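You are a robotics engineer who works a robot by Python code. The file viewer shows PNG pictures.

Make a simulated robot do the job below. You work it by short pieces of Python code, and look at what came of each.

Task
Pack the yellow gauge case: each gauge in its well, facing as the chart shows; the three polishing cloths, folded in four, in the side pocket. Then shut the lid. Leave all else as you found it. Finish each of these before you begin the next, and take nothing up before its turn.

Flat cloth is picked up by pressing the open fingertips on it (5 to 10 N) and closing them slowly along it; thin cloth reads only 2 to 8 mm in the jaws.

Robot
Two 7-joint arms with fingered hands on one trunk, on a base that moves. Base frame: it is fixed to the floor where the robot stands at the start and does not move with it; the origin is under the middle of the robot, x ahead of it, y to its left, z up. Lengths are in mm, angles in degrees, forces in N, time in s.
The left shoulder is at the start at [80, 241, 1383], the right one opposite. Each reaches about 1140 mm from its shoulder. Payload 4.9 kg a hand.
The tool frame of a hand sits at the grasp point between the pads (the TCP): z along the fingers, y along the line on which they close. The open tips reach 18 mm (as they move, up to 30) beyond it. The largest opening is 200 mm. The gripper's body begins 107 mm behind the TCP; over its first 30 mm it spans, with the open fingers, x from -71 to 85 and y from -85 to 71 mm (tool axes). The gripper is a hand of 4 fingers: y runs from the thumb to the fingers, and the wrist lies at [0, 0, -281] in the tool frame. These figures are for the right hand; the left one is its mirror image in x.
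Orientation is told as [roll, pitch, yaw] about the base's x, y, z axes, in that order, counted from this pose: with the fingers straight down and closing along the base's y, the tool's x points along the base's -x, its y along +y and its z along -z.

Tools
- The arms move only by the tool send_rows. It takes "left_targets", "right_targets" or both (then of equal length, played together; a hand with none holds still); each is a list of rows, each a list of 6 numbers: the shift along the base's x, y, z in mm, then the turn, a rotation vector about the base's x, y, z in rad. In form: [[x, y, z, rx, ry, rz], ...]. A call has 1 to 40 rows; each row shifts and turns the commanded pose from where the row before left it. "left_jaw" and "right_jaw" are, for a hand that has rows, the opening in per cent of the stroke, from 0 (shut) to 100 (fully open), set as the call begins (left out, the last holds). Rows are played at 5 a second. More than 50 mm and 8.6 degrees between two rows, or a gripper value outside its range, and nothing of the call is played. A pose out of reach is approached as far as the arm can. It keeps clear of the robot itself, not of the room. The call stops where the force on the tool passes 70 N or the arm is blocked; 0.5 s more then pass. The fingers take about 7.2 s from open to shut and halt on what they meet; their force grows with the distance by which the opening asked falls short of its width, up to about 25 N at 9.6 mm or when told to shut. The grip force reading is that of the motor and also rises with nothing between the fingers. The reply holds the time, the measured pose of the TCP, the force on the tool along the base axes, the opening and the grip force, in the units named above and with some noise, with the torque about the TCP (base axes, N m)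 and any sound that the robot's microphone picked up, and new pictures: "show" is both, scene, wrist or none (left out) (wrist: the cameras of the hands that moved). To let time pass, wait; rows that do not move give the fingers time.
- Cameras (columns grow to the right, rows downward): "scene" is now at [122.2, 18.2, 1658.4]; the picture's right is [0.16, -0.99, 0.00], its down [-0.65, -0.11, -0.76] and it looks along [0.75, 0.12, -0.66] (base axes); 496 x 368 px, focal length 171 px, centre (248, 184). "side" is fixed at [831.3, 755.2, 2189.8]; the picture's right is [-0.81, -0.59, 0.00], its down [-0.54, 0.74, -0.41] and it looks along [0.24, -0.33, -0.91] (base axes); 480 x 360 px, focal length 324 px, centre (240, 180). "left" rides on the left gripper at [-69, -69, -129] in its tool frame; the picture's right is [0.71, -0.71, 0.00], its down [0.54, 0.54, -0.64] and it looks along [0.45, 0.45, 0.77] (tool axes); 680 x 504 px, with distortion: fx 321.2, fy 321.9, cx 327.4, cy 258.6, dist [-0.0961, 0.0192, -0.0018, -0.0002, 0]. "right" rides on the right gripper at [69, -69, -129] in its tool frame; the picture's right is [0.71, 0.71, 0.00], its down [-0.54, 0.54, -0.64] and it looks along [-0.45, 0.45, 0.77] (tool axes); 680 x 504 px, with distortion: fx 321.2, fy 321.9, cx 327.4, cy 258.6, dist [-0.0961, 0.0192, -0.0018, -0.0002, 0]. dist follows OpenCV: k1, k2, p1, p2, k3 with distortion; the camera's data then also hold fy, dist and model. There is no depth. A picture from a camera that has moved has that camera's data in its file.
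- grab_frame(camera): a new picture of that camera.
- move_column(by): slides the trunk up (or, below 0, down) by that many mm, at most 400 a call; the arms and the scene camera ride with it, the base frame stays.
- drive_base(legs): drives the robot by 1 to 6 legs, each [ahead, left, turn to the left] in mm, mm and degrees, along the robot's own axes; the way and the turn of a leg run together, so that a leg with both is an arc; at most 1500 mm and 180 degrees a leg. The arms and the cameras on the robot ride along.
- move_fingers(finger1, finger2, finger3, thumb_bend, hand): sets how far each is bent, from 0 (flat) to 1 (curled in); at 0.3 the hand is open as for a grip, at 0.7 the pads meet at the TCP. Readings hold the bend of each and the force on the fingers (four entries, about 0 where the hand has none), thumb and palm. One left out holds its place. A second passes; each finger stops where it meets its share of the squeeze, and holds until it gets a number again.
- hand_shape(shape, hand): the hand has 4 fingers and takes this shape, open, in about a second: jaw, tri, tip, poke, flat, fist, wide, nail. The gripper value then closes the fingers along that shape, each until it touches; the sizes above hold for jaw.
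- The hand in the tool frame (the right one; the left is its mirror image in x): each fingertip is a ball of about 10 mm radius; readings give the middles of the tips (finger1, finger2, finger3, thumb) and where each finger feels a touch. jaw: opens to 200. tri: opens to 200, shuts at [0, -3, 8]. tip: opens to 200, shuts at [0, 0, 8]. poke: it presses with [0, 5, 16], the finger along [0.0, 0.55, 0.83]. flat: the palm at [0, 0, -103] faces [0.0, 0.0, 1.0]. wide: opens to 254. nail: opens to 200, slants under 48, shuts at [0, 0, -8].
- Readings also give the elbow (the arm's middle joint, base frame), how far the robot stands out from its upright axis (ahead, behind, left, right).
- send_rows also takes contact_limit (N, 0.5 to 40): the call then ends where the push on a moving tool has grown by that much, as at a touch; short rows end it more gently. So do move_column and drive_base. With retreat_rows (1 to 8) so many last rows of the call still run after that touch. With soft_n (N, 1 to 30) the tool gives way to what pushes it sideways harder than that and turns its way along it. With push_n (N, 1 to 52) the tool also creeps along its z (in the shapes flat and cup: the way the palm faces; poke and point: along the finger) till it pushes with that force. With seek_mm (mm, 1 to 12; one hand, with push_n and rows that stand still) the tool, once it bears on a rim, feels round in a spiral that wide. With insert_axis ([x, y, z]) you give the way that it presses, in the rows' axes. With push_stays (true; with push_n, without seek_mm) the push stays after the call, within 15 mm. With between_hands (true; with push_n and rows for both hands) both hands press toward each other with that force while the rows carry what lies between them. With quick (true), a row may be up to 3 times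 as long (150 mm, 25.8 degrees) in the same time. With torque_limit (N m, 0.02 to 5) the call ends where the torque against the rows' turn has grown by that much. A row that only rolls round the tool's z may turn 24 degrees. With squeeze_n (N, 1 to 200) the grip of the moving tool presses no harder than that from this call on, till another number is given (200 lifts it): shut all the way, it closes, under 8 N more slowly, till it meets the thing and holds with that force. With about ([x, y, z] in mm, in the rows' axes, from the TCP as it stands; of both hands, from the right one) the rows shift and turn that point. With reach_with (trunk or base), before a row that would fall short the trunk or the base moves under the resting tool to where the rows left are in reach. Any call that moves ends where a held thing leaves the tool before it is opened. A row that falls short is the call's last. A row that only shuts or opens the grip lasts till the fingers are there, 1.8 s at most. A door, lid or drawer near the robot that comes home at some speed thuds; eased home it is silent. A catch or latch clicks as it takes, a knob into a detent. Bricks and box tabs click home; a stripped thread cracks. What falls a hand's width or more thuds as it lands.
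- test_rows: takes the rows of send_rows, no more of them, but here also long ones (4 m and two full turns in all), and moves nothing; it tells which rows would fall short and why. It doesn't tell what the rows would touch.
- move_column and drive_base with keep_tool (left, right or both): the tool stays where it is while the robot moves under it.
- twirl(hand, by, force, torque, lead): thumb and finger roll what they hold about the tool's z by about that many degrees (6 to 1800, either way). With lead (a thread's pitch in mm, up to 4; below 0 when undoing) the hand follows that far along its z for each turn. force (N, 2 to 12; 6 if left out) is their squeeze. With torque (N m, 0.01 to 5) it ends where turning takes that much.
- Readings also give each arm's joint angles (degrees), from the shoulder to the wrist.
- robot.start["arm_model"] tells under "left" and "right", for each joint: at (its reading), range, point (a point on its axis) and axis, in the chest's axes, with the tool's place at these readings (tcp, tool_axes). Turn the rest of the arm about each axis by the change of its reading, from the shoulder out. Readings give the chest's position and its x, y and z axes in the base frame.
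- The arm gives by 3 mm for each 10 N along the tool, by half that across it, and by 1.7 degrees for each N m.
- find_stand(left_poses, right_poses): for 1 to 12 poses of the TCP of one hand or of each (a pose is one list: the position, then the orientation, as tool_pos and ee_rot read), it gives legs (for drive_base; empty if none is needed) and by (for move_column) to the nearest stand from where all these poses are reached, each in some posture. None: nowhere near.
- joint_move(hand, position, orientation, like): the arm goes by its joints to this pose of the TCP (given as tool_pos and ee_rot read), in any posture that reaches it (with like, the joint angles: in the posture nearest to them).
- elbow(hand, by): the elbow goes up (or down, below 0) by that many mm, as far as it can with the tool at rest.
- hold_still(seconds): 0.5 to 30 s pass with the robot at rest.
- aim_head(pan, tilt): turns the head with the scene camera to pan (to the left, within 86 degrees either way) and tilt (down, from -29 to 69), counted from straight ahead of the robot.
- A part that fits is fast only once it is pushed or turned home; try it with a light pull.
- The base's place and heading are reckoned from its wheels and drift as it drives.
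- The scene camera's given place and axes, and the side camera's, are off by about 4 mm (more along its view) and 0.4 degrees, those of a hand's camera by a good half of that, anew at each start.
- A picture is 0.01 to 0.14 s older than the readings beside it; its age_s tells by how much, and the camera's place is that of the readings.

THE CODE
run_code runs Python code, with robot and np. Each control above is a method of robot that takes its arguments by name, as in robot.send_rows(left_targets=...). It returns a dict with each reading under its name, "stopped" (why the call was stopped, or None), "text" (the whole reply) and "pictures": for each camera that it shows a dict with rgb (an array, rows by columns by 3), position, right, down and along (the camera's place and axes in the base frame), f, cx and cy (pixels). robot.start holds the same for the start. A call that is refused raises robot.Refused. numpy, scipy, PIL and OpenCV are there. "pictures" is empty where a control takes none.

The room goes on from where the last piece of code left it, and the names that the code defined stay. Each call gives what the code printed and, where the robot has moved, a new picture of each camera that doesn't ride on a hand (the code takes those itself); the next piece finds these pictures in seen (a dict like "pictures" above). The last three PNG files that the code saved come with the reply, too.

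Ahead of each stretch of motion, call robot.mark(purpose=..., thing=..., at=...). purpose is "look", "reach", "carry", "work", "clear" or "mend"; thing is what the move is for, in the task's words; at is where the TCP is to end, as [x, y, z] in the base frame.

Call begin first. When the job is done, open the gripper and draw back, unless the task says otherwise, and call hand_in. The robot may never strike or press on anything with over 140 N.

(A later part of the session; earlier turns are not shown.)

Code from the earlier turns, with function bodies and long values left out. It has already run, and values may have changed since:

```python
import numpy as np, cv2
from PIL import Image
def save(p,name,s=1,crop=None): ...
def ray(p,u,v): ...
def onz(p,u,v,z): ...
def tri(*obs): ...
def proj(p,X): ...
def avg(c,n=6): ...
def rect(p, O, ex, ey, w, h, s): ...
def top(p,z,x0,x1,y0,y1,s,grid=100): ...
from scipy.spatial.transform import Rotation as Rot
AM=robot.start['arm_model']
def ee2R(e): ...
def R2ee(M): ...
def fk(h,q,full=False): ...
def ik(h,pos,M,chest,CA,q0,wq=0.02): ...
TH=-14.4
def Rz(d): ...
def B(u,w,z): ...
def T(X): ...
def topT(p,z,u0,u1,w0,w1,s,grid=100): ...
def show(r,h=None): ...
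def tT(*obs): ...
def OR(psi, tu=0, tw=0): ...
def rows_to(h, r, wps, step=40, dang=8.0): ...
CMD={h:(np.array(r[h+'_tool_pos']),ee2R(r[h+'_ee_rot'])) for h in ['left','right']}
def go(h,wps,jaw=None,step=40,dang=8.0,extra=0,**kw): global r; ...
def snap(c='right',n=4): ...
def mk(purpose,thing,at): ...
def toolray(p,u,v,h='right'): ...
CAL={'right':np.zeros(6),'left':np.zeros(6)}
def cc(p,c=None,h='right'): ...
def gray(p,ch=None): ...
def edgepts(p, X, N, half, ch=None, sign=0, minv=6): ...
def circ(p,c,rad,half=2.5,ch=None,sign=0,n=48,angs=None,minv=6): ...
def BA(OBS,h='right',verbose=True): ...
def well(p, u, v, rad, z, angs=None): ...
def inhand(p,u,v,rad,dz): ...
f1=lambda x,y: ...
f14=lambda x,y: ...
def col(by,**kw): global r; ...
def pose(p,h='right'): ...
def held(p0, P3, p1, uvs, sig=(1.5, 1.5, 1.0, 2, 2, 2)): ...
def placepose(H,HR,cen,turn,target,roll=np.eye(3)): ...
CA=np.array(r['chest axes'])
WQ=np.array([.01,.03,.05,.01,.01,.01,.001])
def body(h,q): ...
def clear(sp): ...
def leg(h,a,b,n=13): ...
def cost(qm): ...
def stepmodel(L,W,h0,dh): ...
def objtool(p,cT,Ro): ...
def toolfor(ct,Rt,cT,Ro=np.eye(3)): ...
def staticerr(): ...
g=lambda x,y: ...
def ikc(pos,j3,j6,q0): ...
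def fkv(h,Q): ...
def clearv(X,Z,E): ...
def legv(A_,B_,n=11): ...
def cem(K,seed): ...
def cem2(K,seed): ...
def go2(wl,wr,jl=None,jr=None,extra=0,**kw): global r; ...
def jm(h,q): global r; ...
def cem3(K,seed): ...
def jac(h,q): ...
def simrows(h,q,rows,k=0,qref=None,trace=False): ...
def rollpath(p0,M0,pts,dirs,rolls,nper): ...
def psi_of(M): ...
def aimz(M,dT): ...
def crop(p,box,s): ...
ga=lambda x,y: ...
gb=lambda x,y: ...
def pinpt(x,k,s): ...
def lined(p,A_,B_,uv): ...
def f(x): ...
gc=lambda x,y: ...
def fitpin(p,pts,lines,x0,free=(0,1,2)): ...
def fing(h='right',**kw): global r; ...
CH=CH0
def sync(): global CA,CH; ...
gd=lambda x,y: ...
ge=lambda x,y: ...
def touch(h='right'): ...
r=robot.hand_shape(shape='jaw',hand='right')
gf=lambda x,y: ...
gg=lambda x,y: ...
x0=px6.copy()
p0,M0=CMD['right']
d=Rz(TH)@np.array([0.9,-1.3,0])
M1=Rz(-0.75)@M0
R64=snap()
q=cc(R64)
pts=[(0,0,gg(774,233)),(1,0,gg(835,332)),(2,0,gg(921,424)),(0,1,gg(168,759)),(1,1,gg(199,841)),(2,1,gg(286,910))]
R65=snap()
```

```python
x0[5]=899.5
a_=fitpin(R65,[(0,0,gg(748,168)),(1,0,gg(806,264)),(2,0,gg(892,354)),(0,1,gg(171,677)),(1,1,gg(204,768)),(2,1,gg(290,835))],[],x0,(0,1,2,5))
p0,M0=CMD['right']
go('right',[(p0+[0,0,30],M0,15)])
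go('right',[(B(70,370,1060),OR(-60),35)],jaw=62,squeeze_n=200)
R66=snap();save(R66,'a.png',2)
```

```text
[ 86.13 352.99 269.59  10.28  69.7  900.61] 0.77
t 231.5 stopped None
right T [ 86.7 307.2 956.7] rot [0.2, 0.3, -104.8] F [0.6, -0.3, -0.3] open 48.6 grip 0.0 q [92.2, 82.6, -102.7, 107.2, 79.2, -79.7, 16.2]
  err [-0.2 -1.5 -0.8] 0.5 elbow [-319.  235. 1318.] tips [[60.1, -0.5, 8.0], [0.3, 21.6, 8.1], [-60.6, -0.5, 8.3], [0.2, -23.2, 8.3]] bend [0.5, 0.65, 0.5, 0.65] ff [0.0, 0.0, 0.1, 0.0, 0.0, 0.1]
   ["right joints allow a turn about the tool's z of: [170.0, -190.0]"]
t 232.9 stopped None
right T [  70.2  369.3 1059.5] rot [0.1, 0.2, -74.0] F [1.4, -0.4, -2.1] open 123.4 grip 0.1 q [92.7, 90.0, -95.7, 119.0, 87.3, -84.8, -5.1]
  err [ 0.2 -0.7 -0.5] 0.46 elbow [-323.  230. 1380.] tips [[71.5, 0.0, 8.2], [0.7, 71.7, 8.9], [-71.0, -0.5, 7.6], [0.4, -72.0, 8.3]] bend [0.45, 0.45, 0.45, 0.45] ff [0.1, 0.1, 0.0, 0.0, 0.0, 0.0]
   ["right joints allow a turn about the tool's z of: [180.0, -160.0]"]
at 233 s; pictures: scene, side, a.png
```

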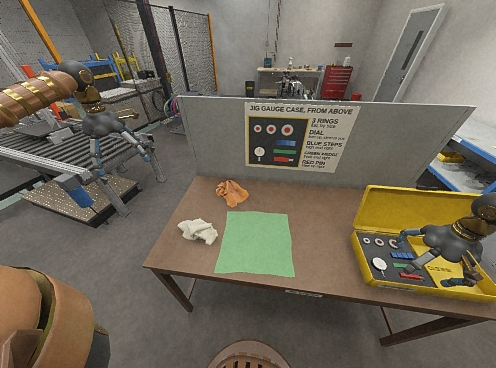

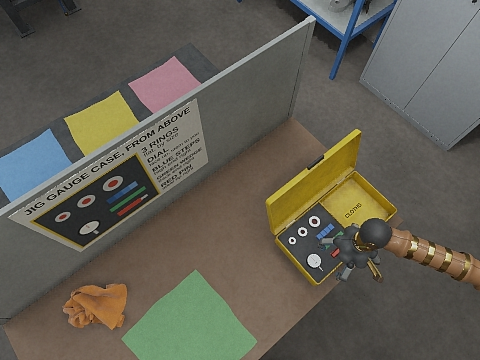

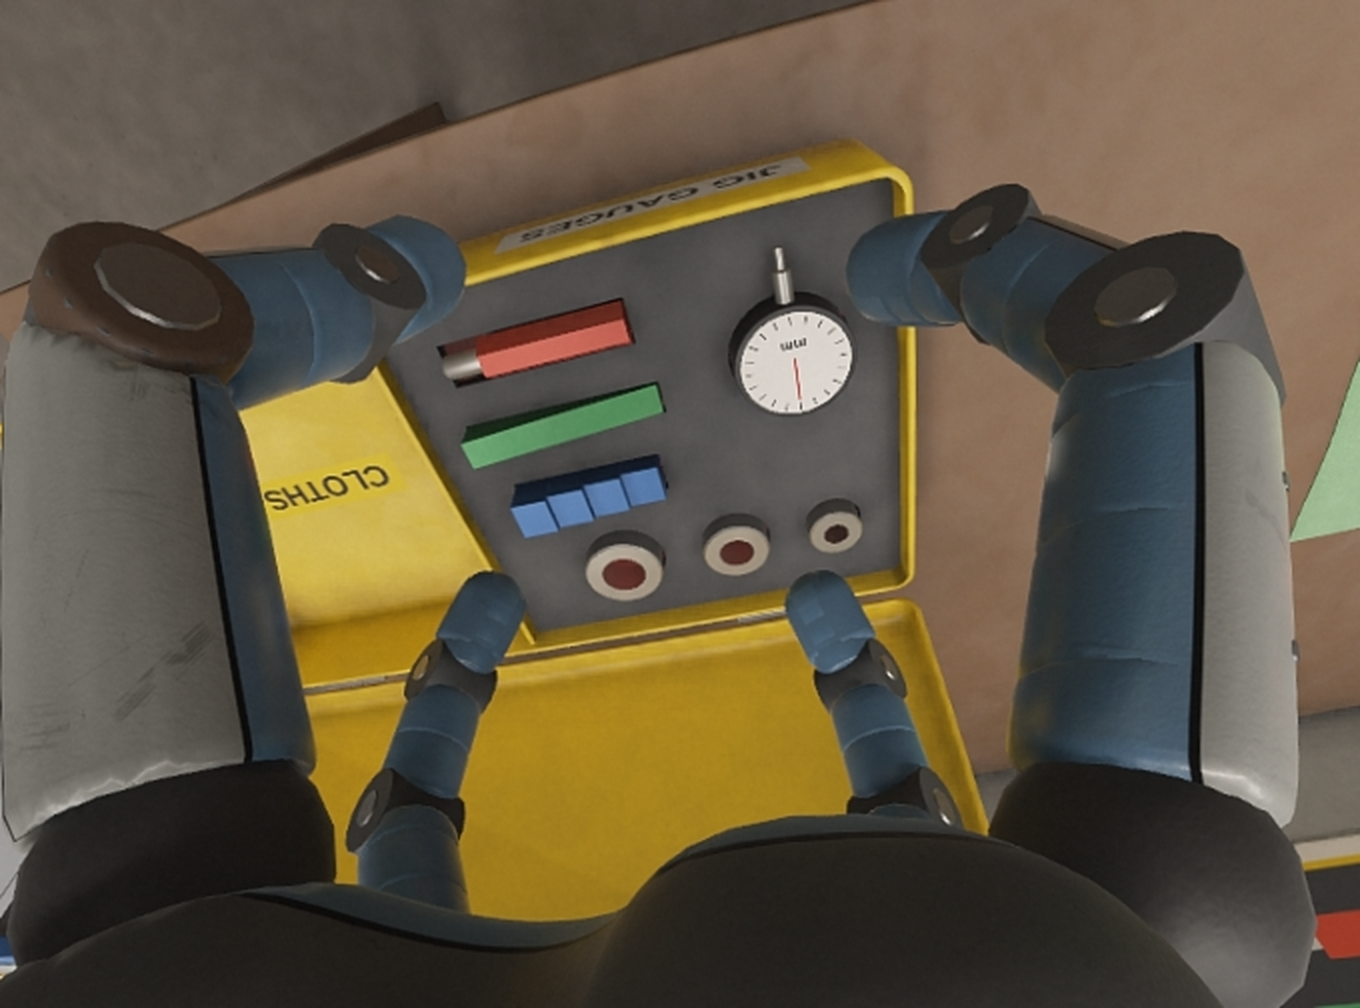

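```python
CAs=Rz(TH-1).T
QL=np.array([50,75,-85,100,75,-90,0.]);QR=np.array([50,75,-85,100,75,-90,0.])
chk=[('left',(360,960,870),-135,0,0),('right',(55,960,870),-45,0,0),('left',(360,620,870),-135,0,0),('right',(55,620,870),-45,0,0),('left',(190,770,870),-135,0,-8),('right',(190,640,870),-45,0,8),('left',(250,200,1060),-135,0,-8),('right',(250,55,1060),-45,0,8),('left',(75,200,915),-135,0,-8),('right',(75,55,915),-45,0,8),('left',(420,1160,870),-135,10,0),('left',(200,1300,870),-135,0,0)]
for su,sw,cz in [(-407,600,1383),(-380,560,1383),(-407,520,1383),(-380,560,1480)]:
    ch=B(su,sw,cz);print(su,sw,cz)
    for h,p,psi,tu,tw in chk:
        q,e=ik(h,B(*p),OR(psi,tu,tw),ch,CAs,QL,WQ)
        print('  ',h,p,q.round().tolist(),round(e),T(ch+CAs.T@fk(h,q,True)[2][3]).round().tolist())
```

```text
-407 600 1383
   left (360, 960, 870) [49.0, 65.0, -88.0, 74.0, 66.0, -85.0, -18.0] 0 [-24.0, 1109.0, 1200.0]
   right (55, 960, 870) [-23.0, 67.0, -87.0, 68.0, 67.0, -84.0, 46.0] 0 [27.0, 550.0, 1209.0]
   left (360, 620, 870) [18.0, 66.0, -87.0, 68.0, 67.0, -84.0, 7.0] 0 [76.0, 917.0, 1210.0]
   right (55, 620, 870) [29.0, 54.0, -99.0, 116.0, 54.0, -98.0, 41.0] 0 [-8.0, 211.0, 1114.0]
   left (190, 770, 870) [57.0, 55.0, -95.0, 108.0, 60.0, -90.0, 8.0] 0 [-90.0, 1115.0, 1126.0]
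   right (190, 640, 870) [26.0, 58.0, -92.0, 98.0, 61.0, -85.0, 26.0] 0 [22.0, 222.0, 1149.0]
   left (250, 200, 1060) [-25.0, 84.0, -83.0, 42.0, 85.0, -83.0, 22.0] 0 [53.0, 604.0, 1344.0]
   right (250, 55, 1060) [70.0, 79.0, -83.0, 87.0, 86.0, -94.0, -30.0] 0 [-158.0, -49.0, 1301.0]
   left (75, 200, 915) [-19.0, 69.0, -86.0, 72.0, 69.0, -79.0, 47.0] 0 [50.0, 651.0, 1231.0]
   right (75, 55, 915) [95.0, 60.0, -93.0, 109.0, 69.0, -96.0, -32.0] 0 [-335.0, -35.0, 1159.0]
   left (420, 1160, 870) [52.0, 69.0, -86.0, 53.0, 70.0, -71.0, -43.0] 0 [-35.0, 1137.0, 1227.0]
   left (200, 1300, 870) [79.0, 65.0, -88.0, 73.0, 66.0, -85.0, -50.0] 0 [-205.0, 1227.0, 1201.0]
-380 560 1383
   left (360, 960, 870) [55.0, 64.0, -88.0, 78.0, 65.0, -87.0, -20.0] 0 [-29.0, 1097.0, 1193.0]
   right (55, 960, 870) [-30.0, 68.0, -87.0, 63.0, 69.0, -83.0, 47.0] 0 [33.0, 551.0, 1217.0]
   left (360, 620, 870) [25.0, 65.0, -88.0, 77.0, 65.0, -86.0, 8.0] 0 [84.0, 926.0, 1195.0]
   right (55, 620, 870) [23.0, 54.0, -99.0, 115.0, 54.0, -98.0, 47.0] 0 [33.0, 207.0, 1115.0]
   left (190, 770, 870) [65.0, 54.0, -97.0, 113.0, 59.0, -91.0, 5.0] 0 [-105.0, 1099.0, 1118.0]
   right (190, 640, 870) [21.0, 58.0, -92.0, 99.0, 60.0, -85.0, 31.0] 0 [56.0, 208.0, 1147.0]
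   left (250, 200, 1060) [-16.0, 82.0, -83.0, 60.0, 82.0, -84.0, 31.0] 0 [112.0, 630.0, 1331.0]
   right (250, 55, 1060) [73.0, 78.0, -84.0, 96.0, 86.0, -95.0, -23.0] 0 [-147.0, -94.0, 1291.0]
   left (75, 200, 915) [-13.0, 67.0, -87.0, 83.0, 66.0, -81.0, 52.0] 0 [88.0, 653.0, 1213.0]
   right (75, 55, 915) [98.0, 58.0, -95.0, 117.0, 67.0, -97.0, -27.0] 0 [-329.0, -66.0, 1145.0]
   left (420, 1160, 870) [57.0, 68.0, -86.0, 55.0, 70.0, -71.0, -45.0] 0 [-34.0, 1119.0, 1224.0]
   left (200, 1300, 870) [82.0, 66.0, -87.0, 71.0, 66.0, -85.0, -55.0] 0 [-198.0, 1194.0, 1204.0]
-407 520 1383
   left (360, 960, 870) [52.0, 66.0, -87.0, 69.0, 67.0, -84.0, -27.0] 0 [-41.0, 1051.0, 1208.0]
   right (55, 960, 870) [-38.0, 70.0, -86.0, 46.0, 73.0, -80.0, 39.0] 0 [-26.0, 562.0, 1237.0]
   left (360, 620, 870) [27.0, 65.0, -88.0, 73.0, 66.0, -85.0, 3.0] 0 [56.0, 898.0, 1202.0]
   right (55, 620, 870) [16.0, 56.0, -95.0, 108.0, 56.0, -96.0, 46.0] 0 [27.0, 207.0, 1130.0]
   left (190, 770, 870) [65.0, 55.0, -95.0, 108.0, 61.0, -91.0, -1.0] 0 [-134.0, 1068.0, 1127.0]
   right (190, 640, 870) [14.0, 61.0, -90.0, 91.0, 63.0, -83.0, 30.0] 0 [49.0, 211.0, 1165.0]
   left (250, 200, 1060) [-11.0, 82.0, -83.0, 63.0, 82.0, -85.0, 29.0] 0 [96.0, 624.0, 1329.0]
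   right (250, 55, 1060) [68.0, 78.0, -84.0, 95.0, 86.0, -94.0, -20.0] 0 [-140.0, -119.0, 1293.0]
   left (75, 200, 915) [-8.0, 66.0, -88.0, 86.0, 66.0, -82.0, 50.0] 0 [70.0, 654.0, 1207.0]
   right (75, 55, 915) [93.0, 58.0, -95.0, 117.0, 67.0, -97.0, -22.0] 0 [-319.0, -105.0, 1144.0]
   left (420, 1160, 870) [49.0, 71.0, -85.0, 36.0, 77.0, -68.0, -57.0] 0 [-15.0, 1045.0, 1244.0]
   left (200, 1300, 870) [76.0, 68.0, -86.0, 57.0, 70.0, -82.0, -61.0] 0 [-179.0, 1148.0, 1223.0]
-380 560 1480
   left (360, 960, 870) [52.0, 58.0, -89.0, 68.0, 60.0, -80.0, -25.0] 0 [-30.0, 1065.0, 1246.0]
   right (55, 960, 870) [-35.0, 62.0, -87.0, 51.0, 66.0, -75.0, 42.0] 0 [-3.0, 568.0, 1274.0]
   left (360, 620, 870) [23.0, 58.0, -89.0, 68.0, 60.0, -79.0, 4.0] 0 [68.0, 898.0, 1248.0]
   right (55, 620, 870) [26.0, 46.0, -104.0, 107.0, 44.0, -93.0, 40.0] 0 [-11.0, 211.0, 1162.0]
   left (190, 770, 870) [67.0, 46.0, -102.0, 104.0, 51.0, -86.0, -3.0] 0 [-134.0, 1067.0, 1165.0]
   right (190, 640, 870) [21.0, 50.0, -94.0, 90.0, 53.0, -80.0, 25.0] 0 [23.0, 224.0, 1194.0]
   left (250, 200, 1060) [-17.0, 76.0, -85.0, 56.0, 78.0, -79.0, 29.0] 0 [98.0, 623.0, 1375.0]
   right (250, 55, 1060) [73.0, 69.0, -87.0, 93.0, 77.0, -92.0, -26.0] 0 [-154.0, -76.0, 1322.0]
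   left (75, 200, 915) [-15.0, 60.0, -89.0, 75.0, 61.0, -75.0, 48.0] 0 [60.0, 648.0, 1260.0]
   right (75, 55, 915) [101.0, 50.0, -101.0, 109.0, 57.0, -93.0, -35.0] 0 [-338.0, -24.0, 1186.0]
   left (420, 1160, 870) [51.0, 63.0, -86.0, 41.0, 71.0, -63.0, -52.0] 0 [-11.0, 1075.0, 1284.0]
   left (200, 1300, 870) [79.0, 60.0, -88.0, 61.0, 63.0, -77.0, -59.0] 0 [-177.0, 1166.0, 1259.0]
at 233 s; pictures: none, as the robot has not moved
```

```python
ps=avg('scene',4); pd=avg('side',4)
save(ps,'scene.png',2); save(pd,'side.png',2)
```

```text
at 233 s; pictures: scene.png, side.png
```

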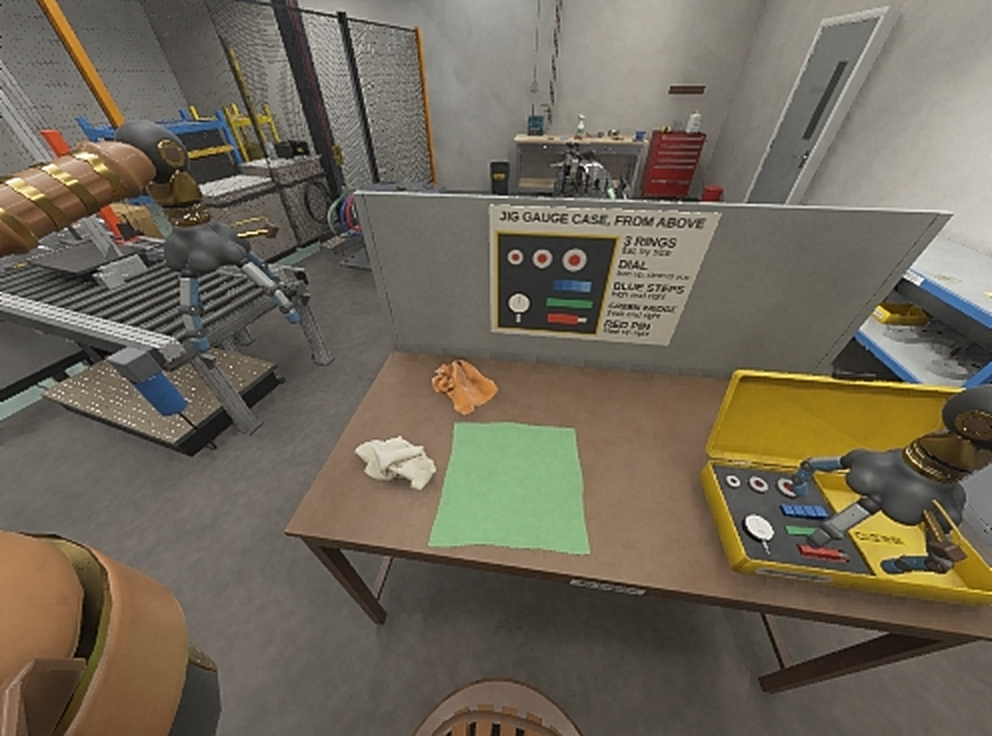

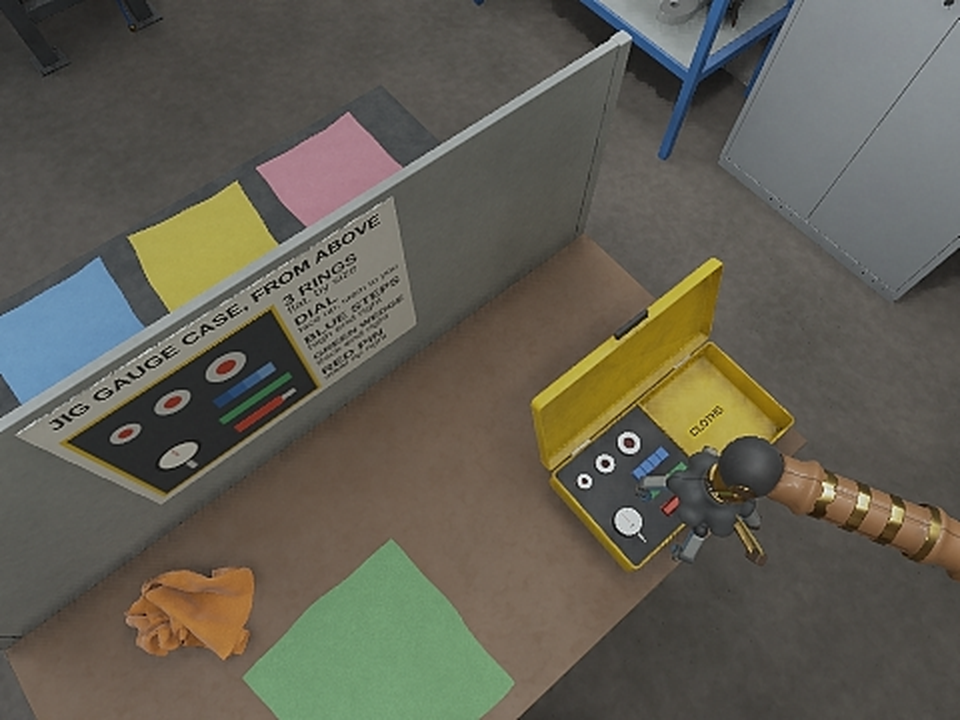

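```python
ps=avg('scene',10); pd=avg('side',10)
a=topT(ps,852,-50,700,480,1520,1.2); b=topT(pd,852,-50,700,480,1520,1.2)
Image.fromarray(a).save('a.png');Image.fromarray(b).save('b.png')
print(r['text'])
```

```text
t: 232.9
left_tool_pos: [1127.4, 1434.9, 1291.9]
left_ee_rot: [0.0, 0.1, -15.4]
left_ft_force: [1.2, 1.1, -0.6]
left_wrist_torque: [-0.25, 0.18, -0.02]
left_opening: 199.8
left_grip_force: 0.1
left_shape: jaw
left_bend: [0.3, 0.3, 0.3, 0.3]
left_finger forces: [0.1, 0.0, 0.0, 0.0, 0.0, 0.0]
left_fingertips: [[-109.1, 0.4, 8.8], [0.3, 110.1, 7.8], [110.1, 0.2, 8.2], [1.2, -110.0, 8.2]]
left_joint angles: [74.4, 102.8, -80.9, 80.6, 101.3, -100.8, 98.3]
left_elbow: [737.0, 1561.0, 1489.0]
right_tool_pos: [664.8, 345.3, 1059.5]
right_ee_rot: [0.1, 0.2, -74.0]
right_ft_force: [1.4, -0.4, -2.1]
right_wrist_torque: [-0.24, 0.18, 0.1]
right_opening: 123.4
right_grip_force: 0.1
right_shape: jaw
right_bend: [0.45, 0.45, 0.45, 0.45]
right_finger forces: [0.1, 0.1, 0.0, 0.0, 0.0, 0.0]
right_fingertips: [[71.5, 0.0, 8.2], [0.7, 71.7, 8.9], [-71.0, -0.5, 7.6], [0.4, -72.0, 8.3]]
right_joint angles: [92.7, 90.0, -95.7, 119.0, 87.3, -84.8, -5.1]
right_elbow: [249.0, 308.0, 1380.0]
right joints allow a turn about the tool's z of: [180.0, -160.0]
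trunk travel left (down, up): [-402.0, 438.0]
robot x, y, heading: [337.0, 999.1, -15.5]
stands out: [770.0, 300.0, 750.0, 760.0]
chest position: [340.6, 998.2, 1383.9]
chest axes: [[0.9639, -0.2664, -0.0032], [0.2664, 0.9639, -0.0001], [0.0031, -0.0008, 1.0]]
head pan, tilt: [9.4, 40.6]
at 233 s; pictures: a.png, b.png
```

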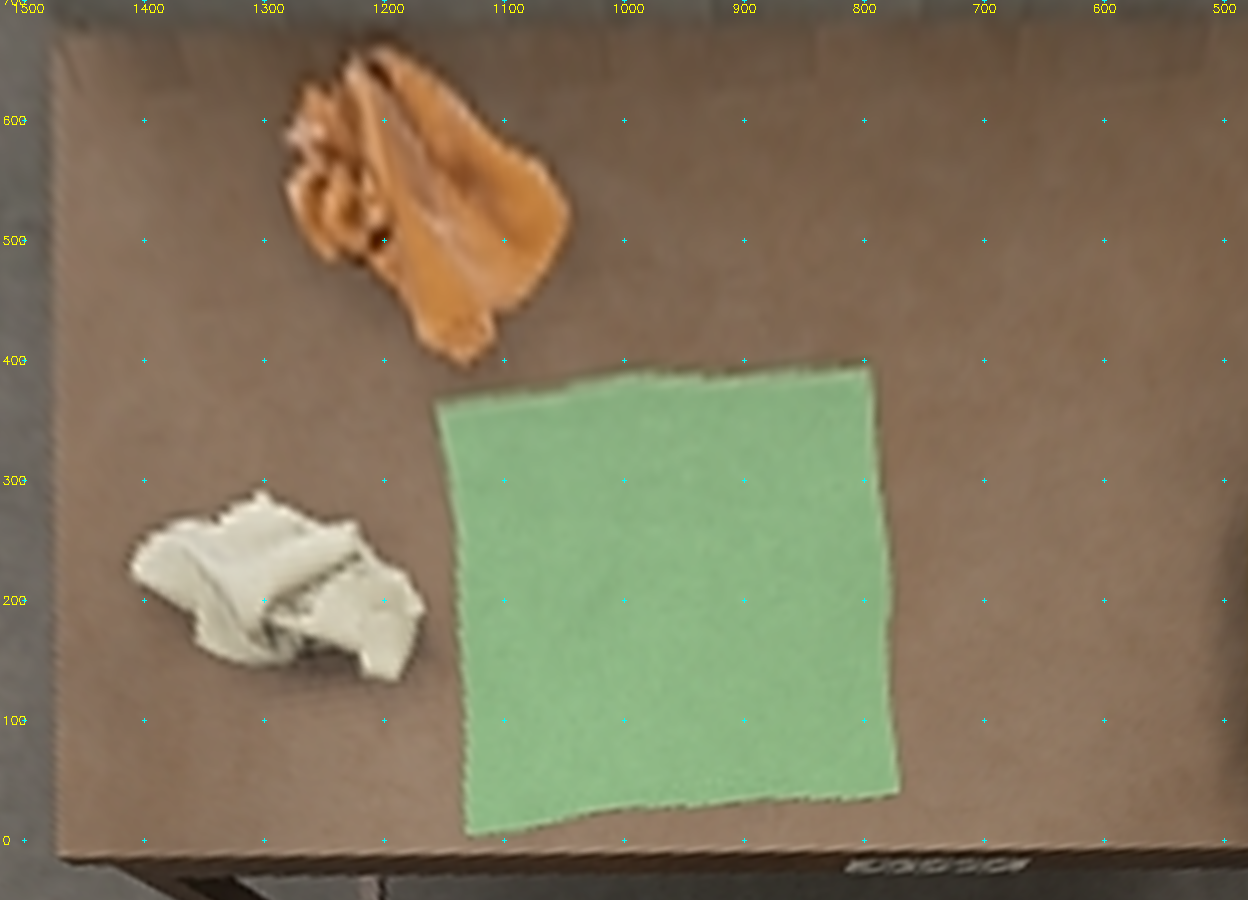

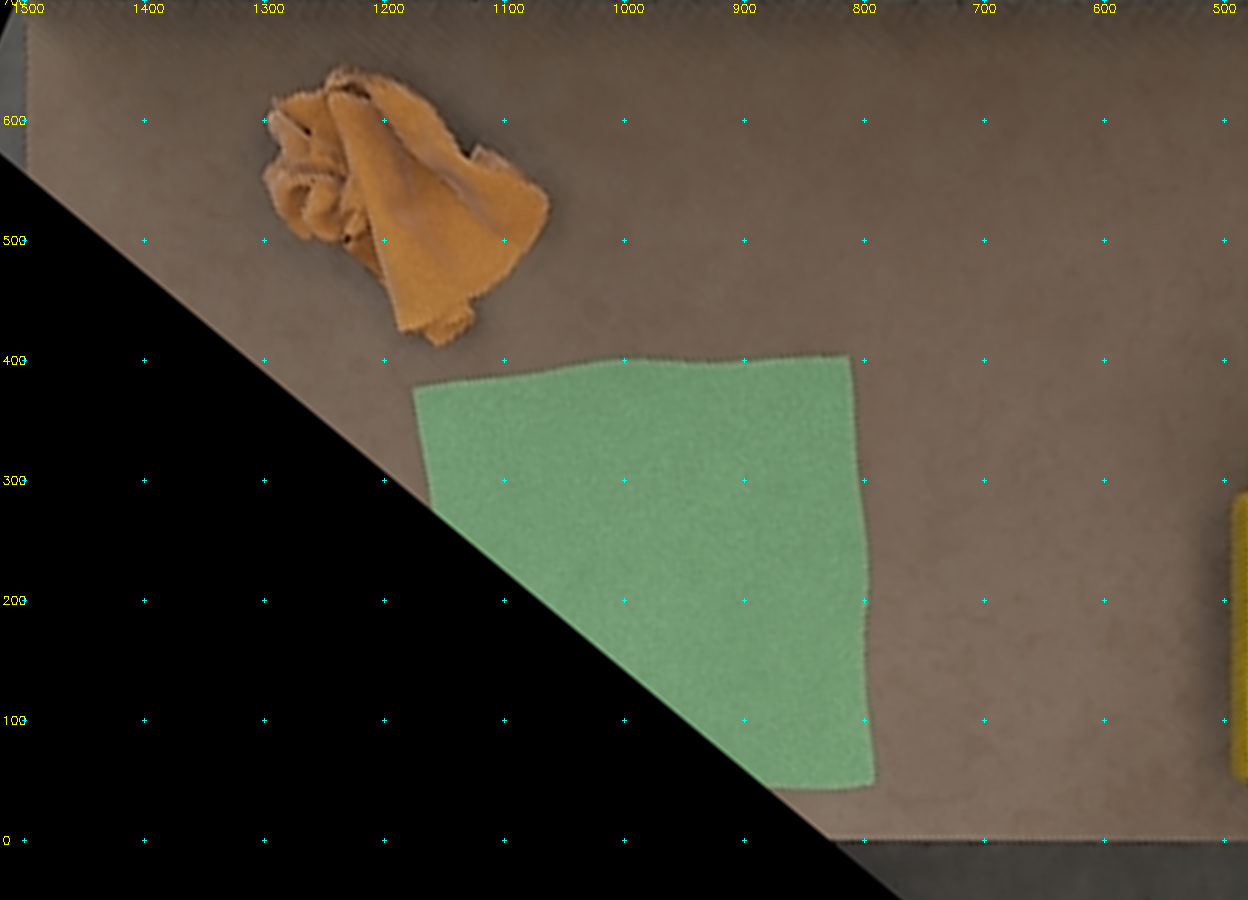

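```python
pl=snap('left',4); save(pl,'l.png',1)
def armpts(h,q,ch,ca):
    X,A,pts=fk(h,q,True)
    f=lambda x:T(ch+ca.T@x)
    return np.array([f(pts[1]),f(pts[3]),f(X-A[:,2]*281),f(X-A[:,2]*100)])
def segd(a,b,c,d):
    s=np.linspace(0,1,25)[:,None]
    P=a+(b-a)*s;Q=c+(d-c)*s
    return np.linalg.norm(P[:,None]-Q[None],axis=2).min()
def armdist(Pl,Pr):
    return min(segd(Pl[i],Pl[i+1],Pr[j],Pr[j+1]) for i in range(3) for j in range(3))
def rows_between(p,M,wps,step=40,dang=8):
    old=CMD.get('tmp');CMD['tmp']=(p,M);rows=rows_to('tmp',None,wps,step,dang);return rows
sync()
for h in ['left','right']: print(h,armpts(h,r[h+'_joint angles'],CH,CA).round(0), AM[h]['range'])
def simseq(dw,dz,seqs,keep=None,du=0):
    ch=CH+B(du,dw,dz)-B(0,0,0)
    Q={};P={}
    for h in ['left','right']:
        q=np.array(r[h+'_joint angles']);p,M=CMD[h];p=p+ch-CH
        out=[]
        for wp in seqs[h]:
            rows=rows_between(p,M,[wp]);q=simrows(h,q,rows);p,M=wp[0],wp[1];out.append(q.copy())
        Q[h]=out
    for ql,qr in zip(Q['left'],Q['right']):
        Pl,Pr=armpts('left',ql,ch,CA),armpts('right',qr,ch,CA)
        print(' L',ql.round(0),Pl[1].round(0),' R',qr.round(0),Pr[1].round(0),'d',round(armdist(Pl,Pr)))
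seq={'left':[(B(340,975,1000),OR(-131,-8,0)),(B(330,975,869),OR(-131,-8,0)),(B(330,940,1060),OR(-131,-8,0)),(B(330,660,880),OR(-135,-8,0))],
     'right':[(B(70,955,1000),OR(-41,8,0)),(B(75,955,869),OR(-41,8,0)),(B(75,920,1060),OR(-41,8,0)),(B(75,660,880),OR(-45,8,0))]}
for dw,dz in [(0,0),(-330,0),(-330,120)]:
    print(dw,dz);simseq(dw,dz,seq)
```

```text
left [[-328. 1157. 1385.]
 [-165. 1562. 1491.]
 [ 240. 1536. 1578.]
 [ 241. 1536. 1397.]] [[-107.0, 107.0], [-66.0, 124.0], [-147.0, 147.0], [2.0, 147.0], [-164.0, 164.0], [-115.0, 115.0], [-172.0, 172.0]]
right [[-337.  675. 1384.]
 [-325.  226. 1378.]
 [  64.  365. 1342.]
 [  65.  366. 1161.]] [[-107.0, 107.0], [-66.0, 124.0], [-147.0, 147.0], [2.0, 147.0], [-164.0, 164.0], [-115.0, 115.0], [-172.0, 172.0]]
0 0
 L [ 23.  82. -93.  75.  90. -90.  13.] [  99. 1282. 1323.]  R [ 22.  79. -99. 126.  68. -92.  54.] [  81.  541. 1289.] d 276
 L [ 21.  74. -98.  70.  84. -81.  10.] [  88. 1266. 1255.]  R [  22.   71. -111.  118.   55.  -83.   52.] [  62.  545. 1224.] d 264
 L [ 20.  86. -90.  77.  93. -93.  17.] [ 107. 1265. 1353.]  R [ 27.  83. -93. 130.  75. -94.  52.] [  74.  504. 1326.] d 274
 L [-36.  75. -88.  -2.  93. -82. -11.] [  -7.  865. 1272.]  R [  65.   79. -120.  131.   53.  -73.   29.] [-128.  292. 1279.] d 181
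-330 0
 L [ 50.  83. -94.  77.  88. -91. -12.] [  -7. 1135. 1326.]  R [-22.  81. -92.  80.  73. -88.  52.] [  61.  539. 1310.] d 161
 L [  49.   74. -100.   72.   82.  -83.  -15.] [ -11. 1119. 1258.]  R [-24.  72. -97.  71.  67. -79.  50.] [  38.  548. 1245.] d 163
 L [ 50.  86. -91.  83.  91. -95.  -7.] [  -3. 1135. 1355.]  R [-17.  84. -89.  87.  76. -92.  53.] [  80.  505. 1340.] d 177
 L [ 23.  74. -97.  72.  83. -83.   6.] [  83.  951. 1254.]  R [  17.   74. -110.  115.   59.  -82.   59.] [  80.  254. 1245.] d 248
-330 120
 L [  48.   76. -100.   71.   84.  -83.  -15.] [  -3. 1114. 1389.]  R [-23.  70. -93.  73.  63. -83.  49.] [  35.  543. 1349.] d 166
 L [  44.   67. -104.   59.   79.  -75.  -20.] [  -2. 1075. 1321.]  R [-29.  62. -95.  58.  60. -72.  44.] [  -7.  565. 1293.] d 172
 L [ 48.  79. -98.  79.  86. -87.  -9.] [-1.000e+00  1.123e+03  1.418e+03]  R [-17.  73. -91.  83.  65. -88.  51.] [  62.  504. 1373.] d 179
 L [  19.   66. -100.   59.   80.  -75.   -0.] [  71.  910. 1316.]  R [  17.   63. -115.  105.   48.  -77.   54.] [  45.  261. 1283.] d 239
at 233 s; pictures: l.png
```

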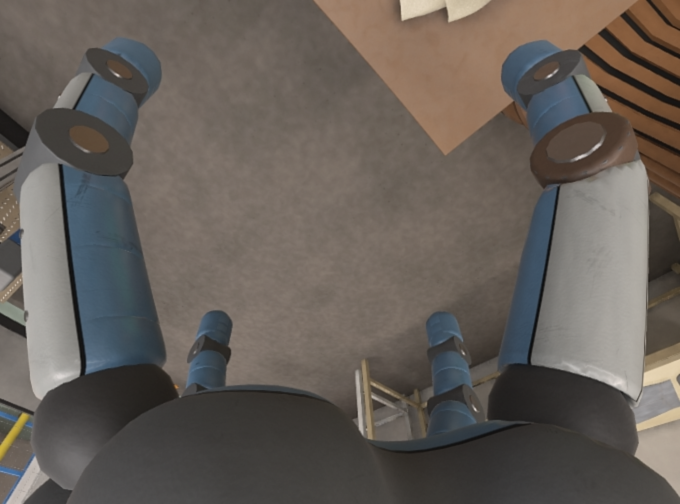

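```python
mk('reach','green polishing cloth',B(70,955,1000))
# leg in robot axes: pure move along table -w
hd=r['robot x, y, heading'][2]
d=Rz(-hd)@(B(0,-330,0)-B(0,0,0));print(d,hd)
r=robot.drive_base(legs=[[float(d[0]),float(d[1]),float(TH-hd)]],keep_tool='right')
show(r);sync();print(T(CH),r['robot x, y, heading'])
ps=avg('scene',8);save(ps,'scene.png',2)
```

```text
[   6.33515599 -329.939185      0.        ] -15.5
t 240.0 stopped None
left T [ 240.7 1231.1 1291.2] rot [-0.1, 0.1, -14.5] F [1.1, 0.5, -0.8] open 199.8 grip 0.0 q [74.5, 102.8, -80.9, 80.8, 101.3, -100.7, 98.4]
right T [  68.5  378.4 1059.3] rot [0.0, 0.3, -74.3] F [1.8, -1.4, -0.8] open 123.4 grip 0.1 q [61.4, 87.5, -95.7, 136.7, 84.2, -87.5, 45.2]
[-402.56384149  602.82530929 1384.5       ] [261.9, 692.8, -14.4]
at 240 s; pictures: scene, side, scene.png
```

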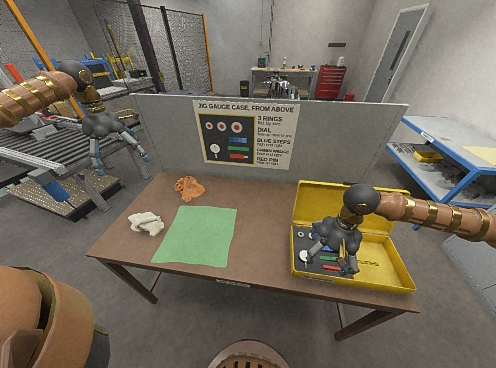

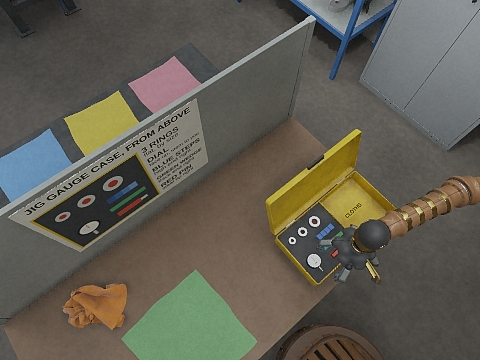

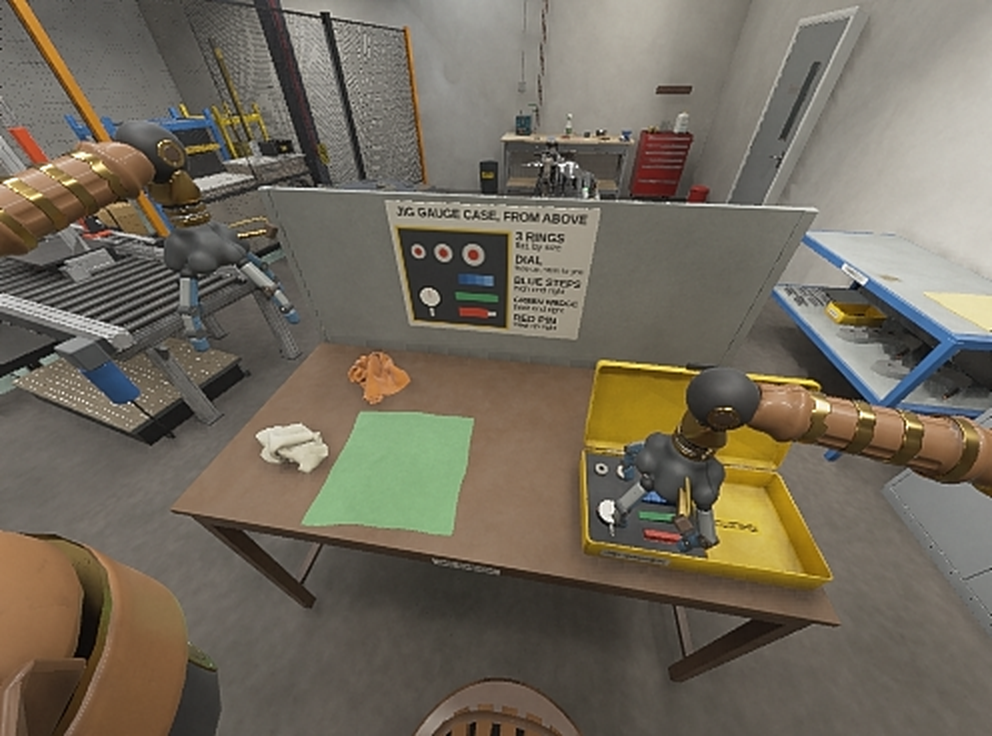

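```python
pl=snap('left',6); save(pl,'l.png',1.5); PL0=pl
pd=avg('side',10); ps=avg('scene',10); PS1=ps
a=topT(ps,920,-20,340,-40,520,1.5); b=topT(pd,920,-20,340,-40,520,1.5)
Image.fromarray(np.vstack([a,b])).save('a.png')
Image.fromarray(topT(ps,852,-50,700,480,1520,1.2)).save('b.png')
```

```text
at 240 s; pictures: l.png, a.png, b.png
```

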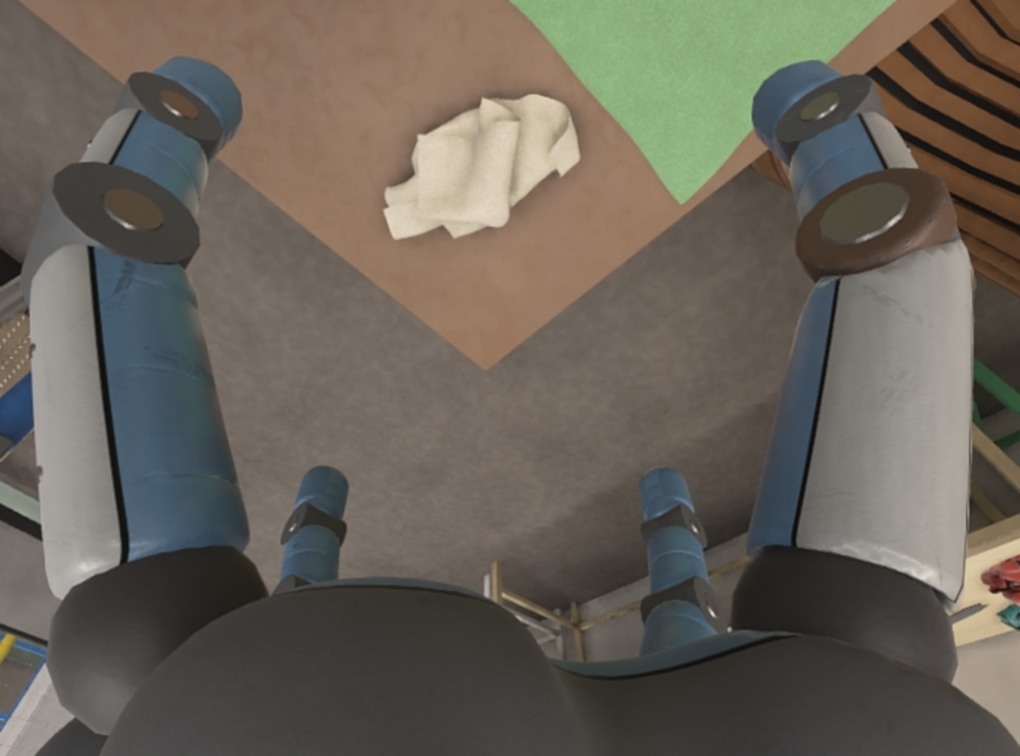

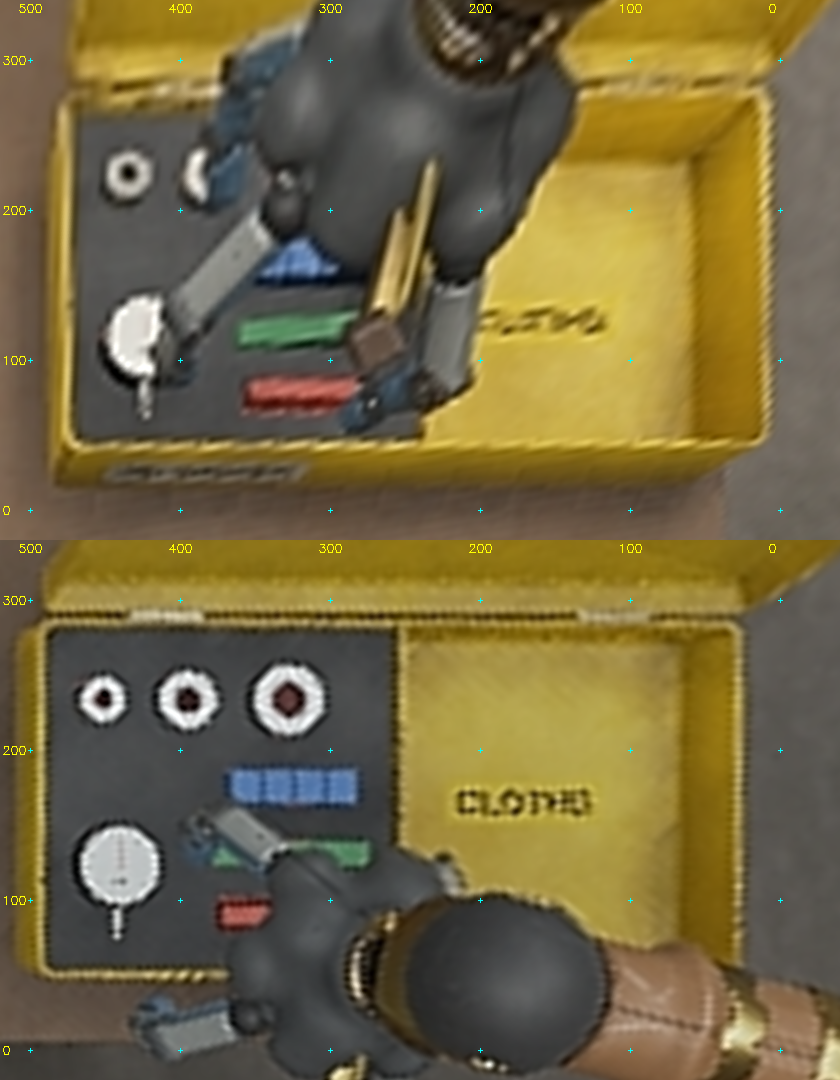

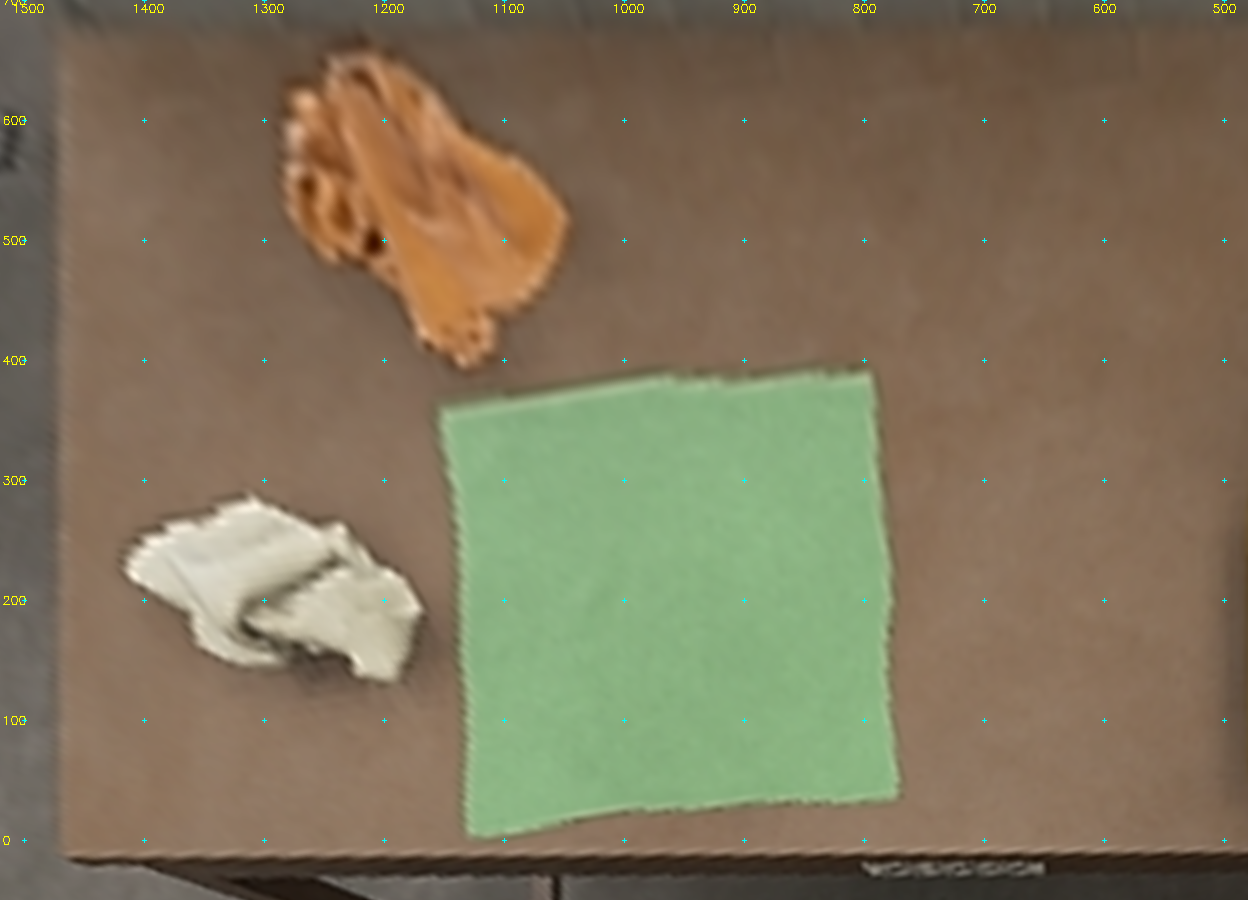

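```python
def OL(psi,lean,dirn):
    # fingers lean by `lean` deg toward table direction dirn (0=+u, 90=+w)
    a=np.radians(dirn);return OR(psi,lean*np.cos(a),lean*np.sin(a))
def seg_n(a,b,st,dang):
    rv=Rot.from_matrix(b[1]@a[1].T).as_rotvec()
    return int(max(1,np.ceil(np.linalg.norm(b[0]-a[0])/st-1e-6),np.ceil(np.degrees(np.linalg.norm(rv))/dang-1e-6)))
def seg_rows(a,b,n):
    rv=Rot.from_matrix(b[1]@a[1].T).as_rotvec()
    return [[float(v) for v in np.r_[(b[0]-a[0])/n,rv/n]]]*n
def rows2(wl,wr,step=40,dang=8.0):
    a,b=CMD['left'],CMD['right'];RL=[];RR=[]
    for x,y in zip(wl,wr):
        st=x[2] if len(x)>2 else step
        n=max(seg_n(a,x,st,dang),seg_n(b,y,st,dang))
        RL+=seg_rows(a,x,n);RR+=seg_rows(b,y,n);a,b=x,y
    return RL,RR
def extra_text(r):
    return [l for l in r['text'].split('\n') if not any(l.startswith(k) for k in ['t:','left_','right_','trunk','robot x','stands','chest','head pan']) and 'joints allow' not in l]
def check2(RL,RR):
    ql=simrows('left',r['left_joint angles'],RL,trace=True);qr=simrows('right',r['right_joint angles'],RR,trace=True)
    d=[armdist(armpts('left',a,CH,CA),armpts('right',b,CH,CA)) for a,b in zip(ql,qr)]
    print('rows',len(RL),'min d',round(min(d)),'end L',ql[-1].round(0),'R',qr[-1].round(0),'J4 range',ql[:,3].min().round(),ql[:,3].max().round(),qr[:,3].min().round(),qr[:,3].max().round())
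    print(robot.test_rows(left_targets=RL,right_targets=RR)['text'][:400])
def both(wl,wr,jl=None,jr=None,extra=0,step=40,dang=8.0,dry=False,**kw):
    global r
    RL,RR=rows2(wl,wr,step,dang);RL=RL+[[0.]*6]*extra;RR=RR+[[0.]*6]*extra
    assert len(RL)<=40,len(RL)
    if dry:return check2(RL,RR)
    k=dict(left_targets=RL,right_targets=RR)
    if jl is not None:k['left_jaw']=float(jl)
    if jr is not None:k['right_jaw']=float(jr)
    r=robot.send_rows(**k,**kw);show(r)
    for h,w_ in [('left',wl),('right',wr)]:
        if r['stopped'] or 'push_n' in kw:CMD[h]=(np.array(r[h+'_tool_pos']),ee2R(r[h+'_ee_rot']))
        else:CMD[h]=(w_[-1][0],w_[-1][1])
        print('  ',h,'ff',r[h+'_finger forces'],'tips',r[h+'_fingertips'])
    ex=extra_text(r)
    if ex:print('  ',ex)
    return r
ML=OL(-131,5,184);MR=OL(-41,5,4)
wl=[(B(331,971,990),ML)];wr=[(B(83,955,990),MR)]
both(wl,wr,dry=True)
```

```text
rows 17 min d 157 end L [ 51.  82. -95.  83.  86. -88.  -9.] R [-19.  81. -94.  80.  77. -85.  50.] J4 range 82.0 88.0 80.0 136.0
every row is in reach
left fingertips at the last pose, as now bent (base frame): [[975.0, 800.0, 990.0], [1128.0, 772.0, 976.0], [1156.0, 925.0, 976.0], [1003.0, 953.0, 989.0]]
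right fingertips at the last pose, as now bent (base frame): [[784.0, 966.0, 977.0], [882.0, 948.0, 986.0], [864.0, 850.0, 986.0], [765.0, 867.0, 977.0]]
at 240 s; pictures: scene, side
```

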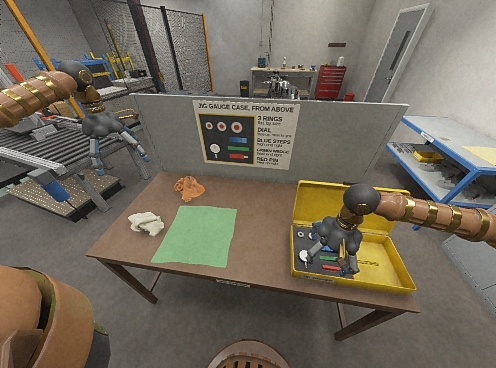

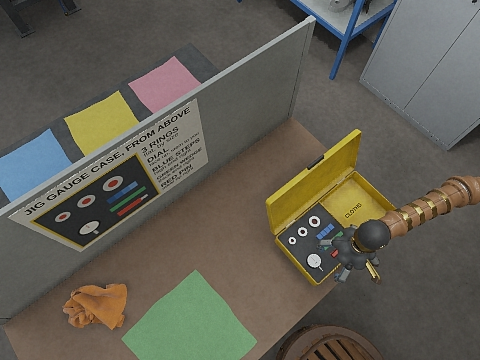

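```python
mk('reach','green polishing cloth',B(83,955,990))
both(wl,wr,jl=40,jr=40,extra=1)
pl=snap('left',6);pr=snap('right',6)
Image.fromarray(np.hstack([pl['rgb'],pr['rgb']])).save('h.png')
CAL.setdefault('left',np.zeros(6))
a=topT(cc(pl,h='left'),854,-40,700,700,1320,1.0);b=topT(cc(pr),854,-40,700,700,1320,1.0)
Image.fromarray(np.hstack([a,b])).save('a.png');print(CAL)
```

```text
t 244.7 stopped None
left T [331.2 971.3 992. ] rot [-3.5, -3.6, -145.3] F [0.3, 0.2, -0.3] open 79.4 grip 0.1 q [51.2, 82.2, -94.7, 83.5, 85.5, -88.3, -8.0]
right T [ 84.1 954.1 988.8] rot [3.6, -3.5, -55.3] F [1.0, 0.5, 0.6] open 80.3 grip 0.0 q [-18.3, 81.3, -93.9, 80.4, 76.7, -85.0, 50.5]
   left ff [0.1, 0.0, 0.1, 0.0, 0.0, 0.0] tips [[-50.0, 0.2, 8.0], [1.0, 49.0, 8.4], [50.1, -0.1, 8.7], [0.0, -49.8, 7.1]]
   right ff [0.0, 0.1, 0.0, 0.0, 0.1, 0.1] tips [[48.9, -0.2, 8.2], [-0.3, 49.9, 8.1], [-49.3, 0.1, 7.7], [-0.6, -49.7, 8.1]]
{'right': array([-0.91739402,  0.51994396,  1.11467918,  0.14487565,  0.09192095,
        0.1195342 ]), 'left': array([0., 0., 0., 0., 0., 0.])}
at 245 s; pictures: scene, side, h.png, a.png
```

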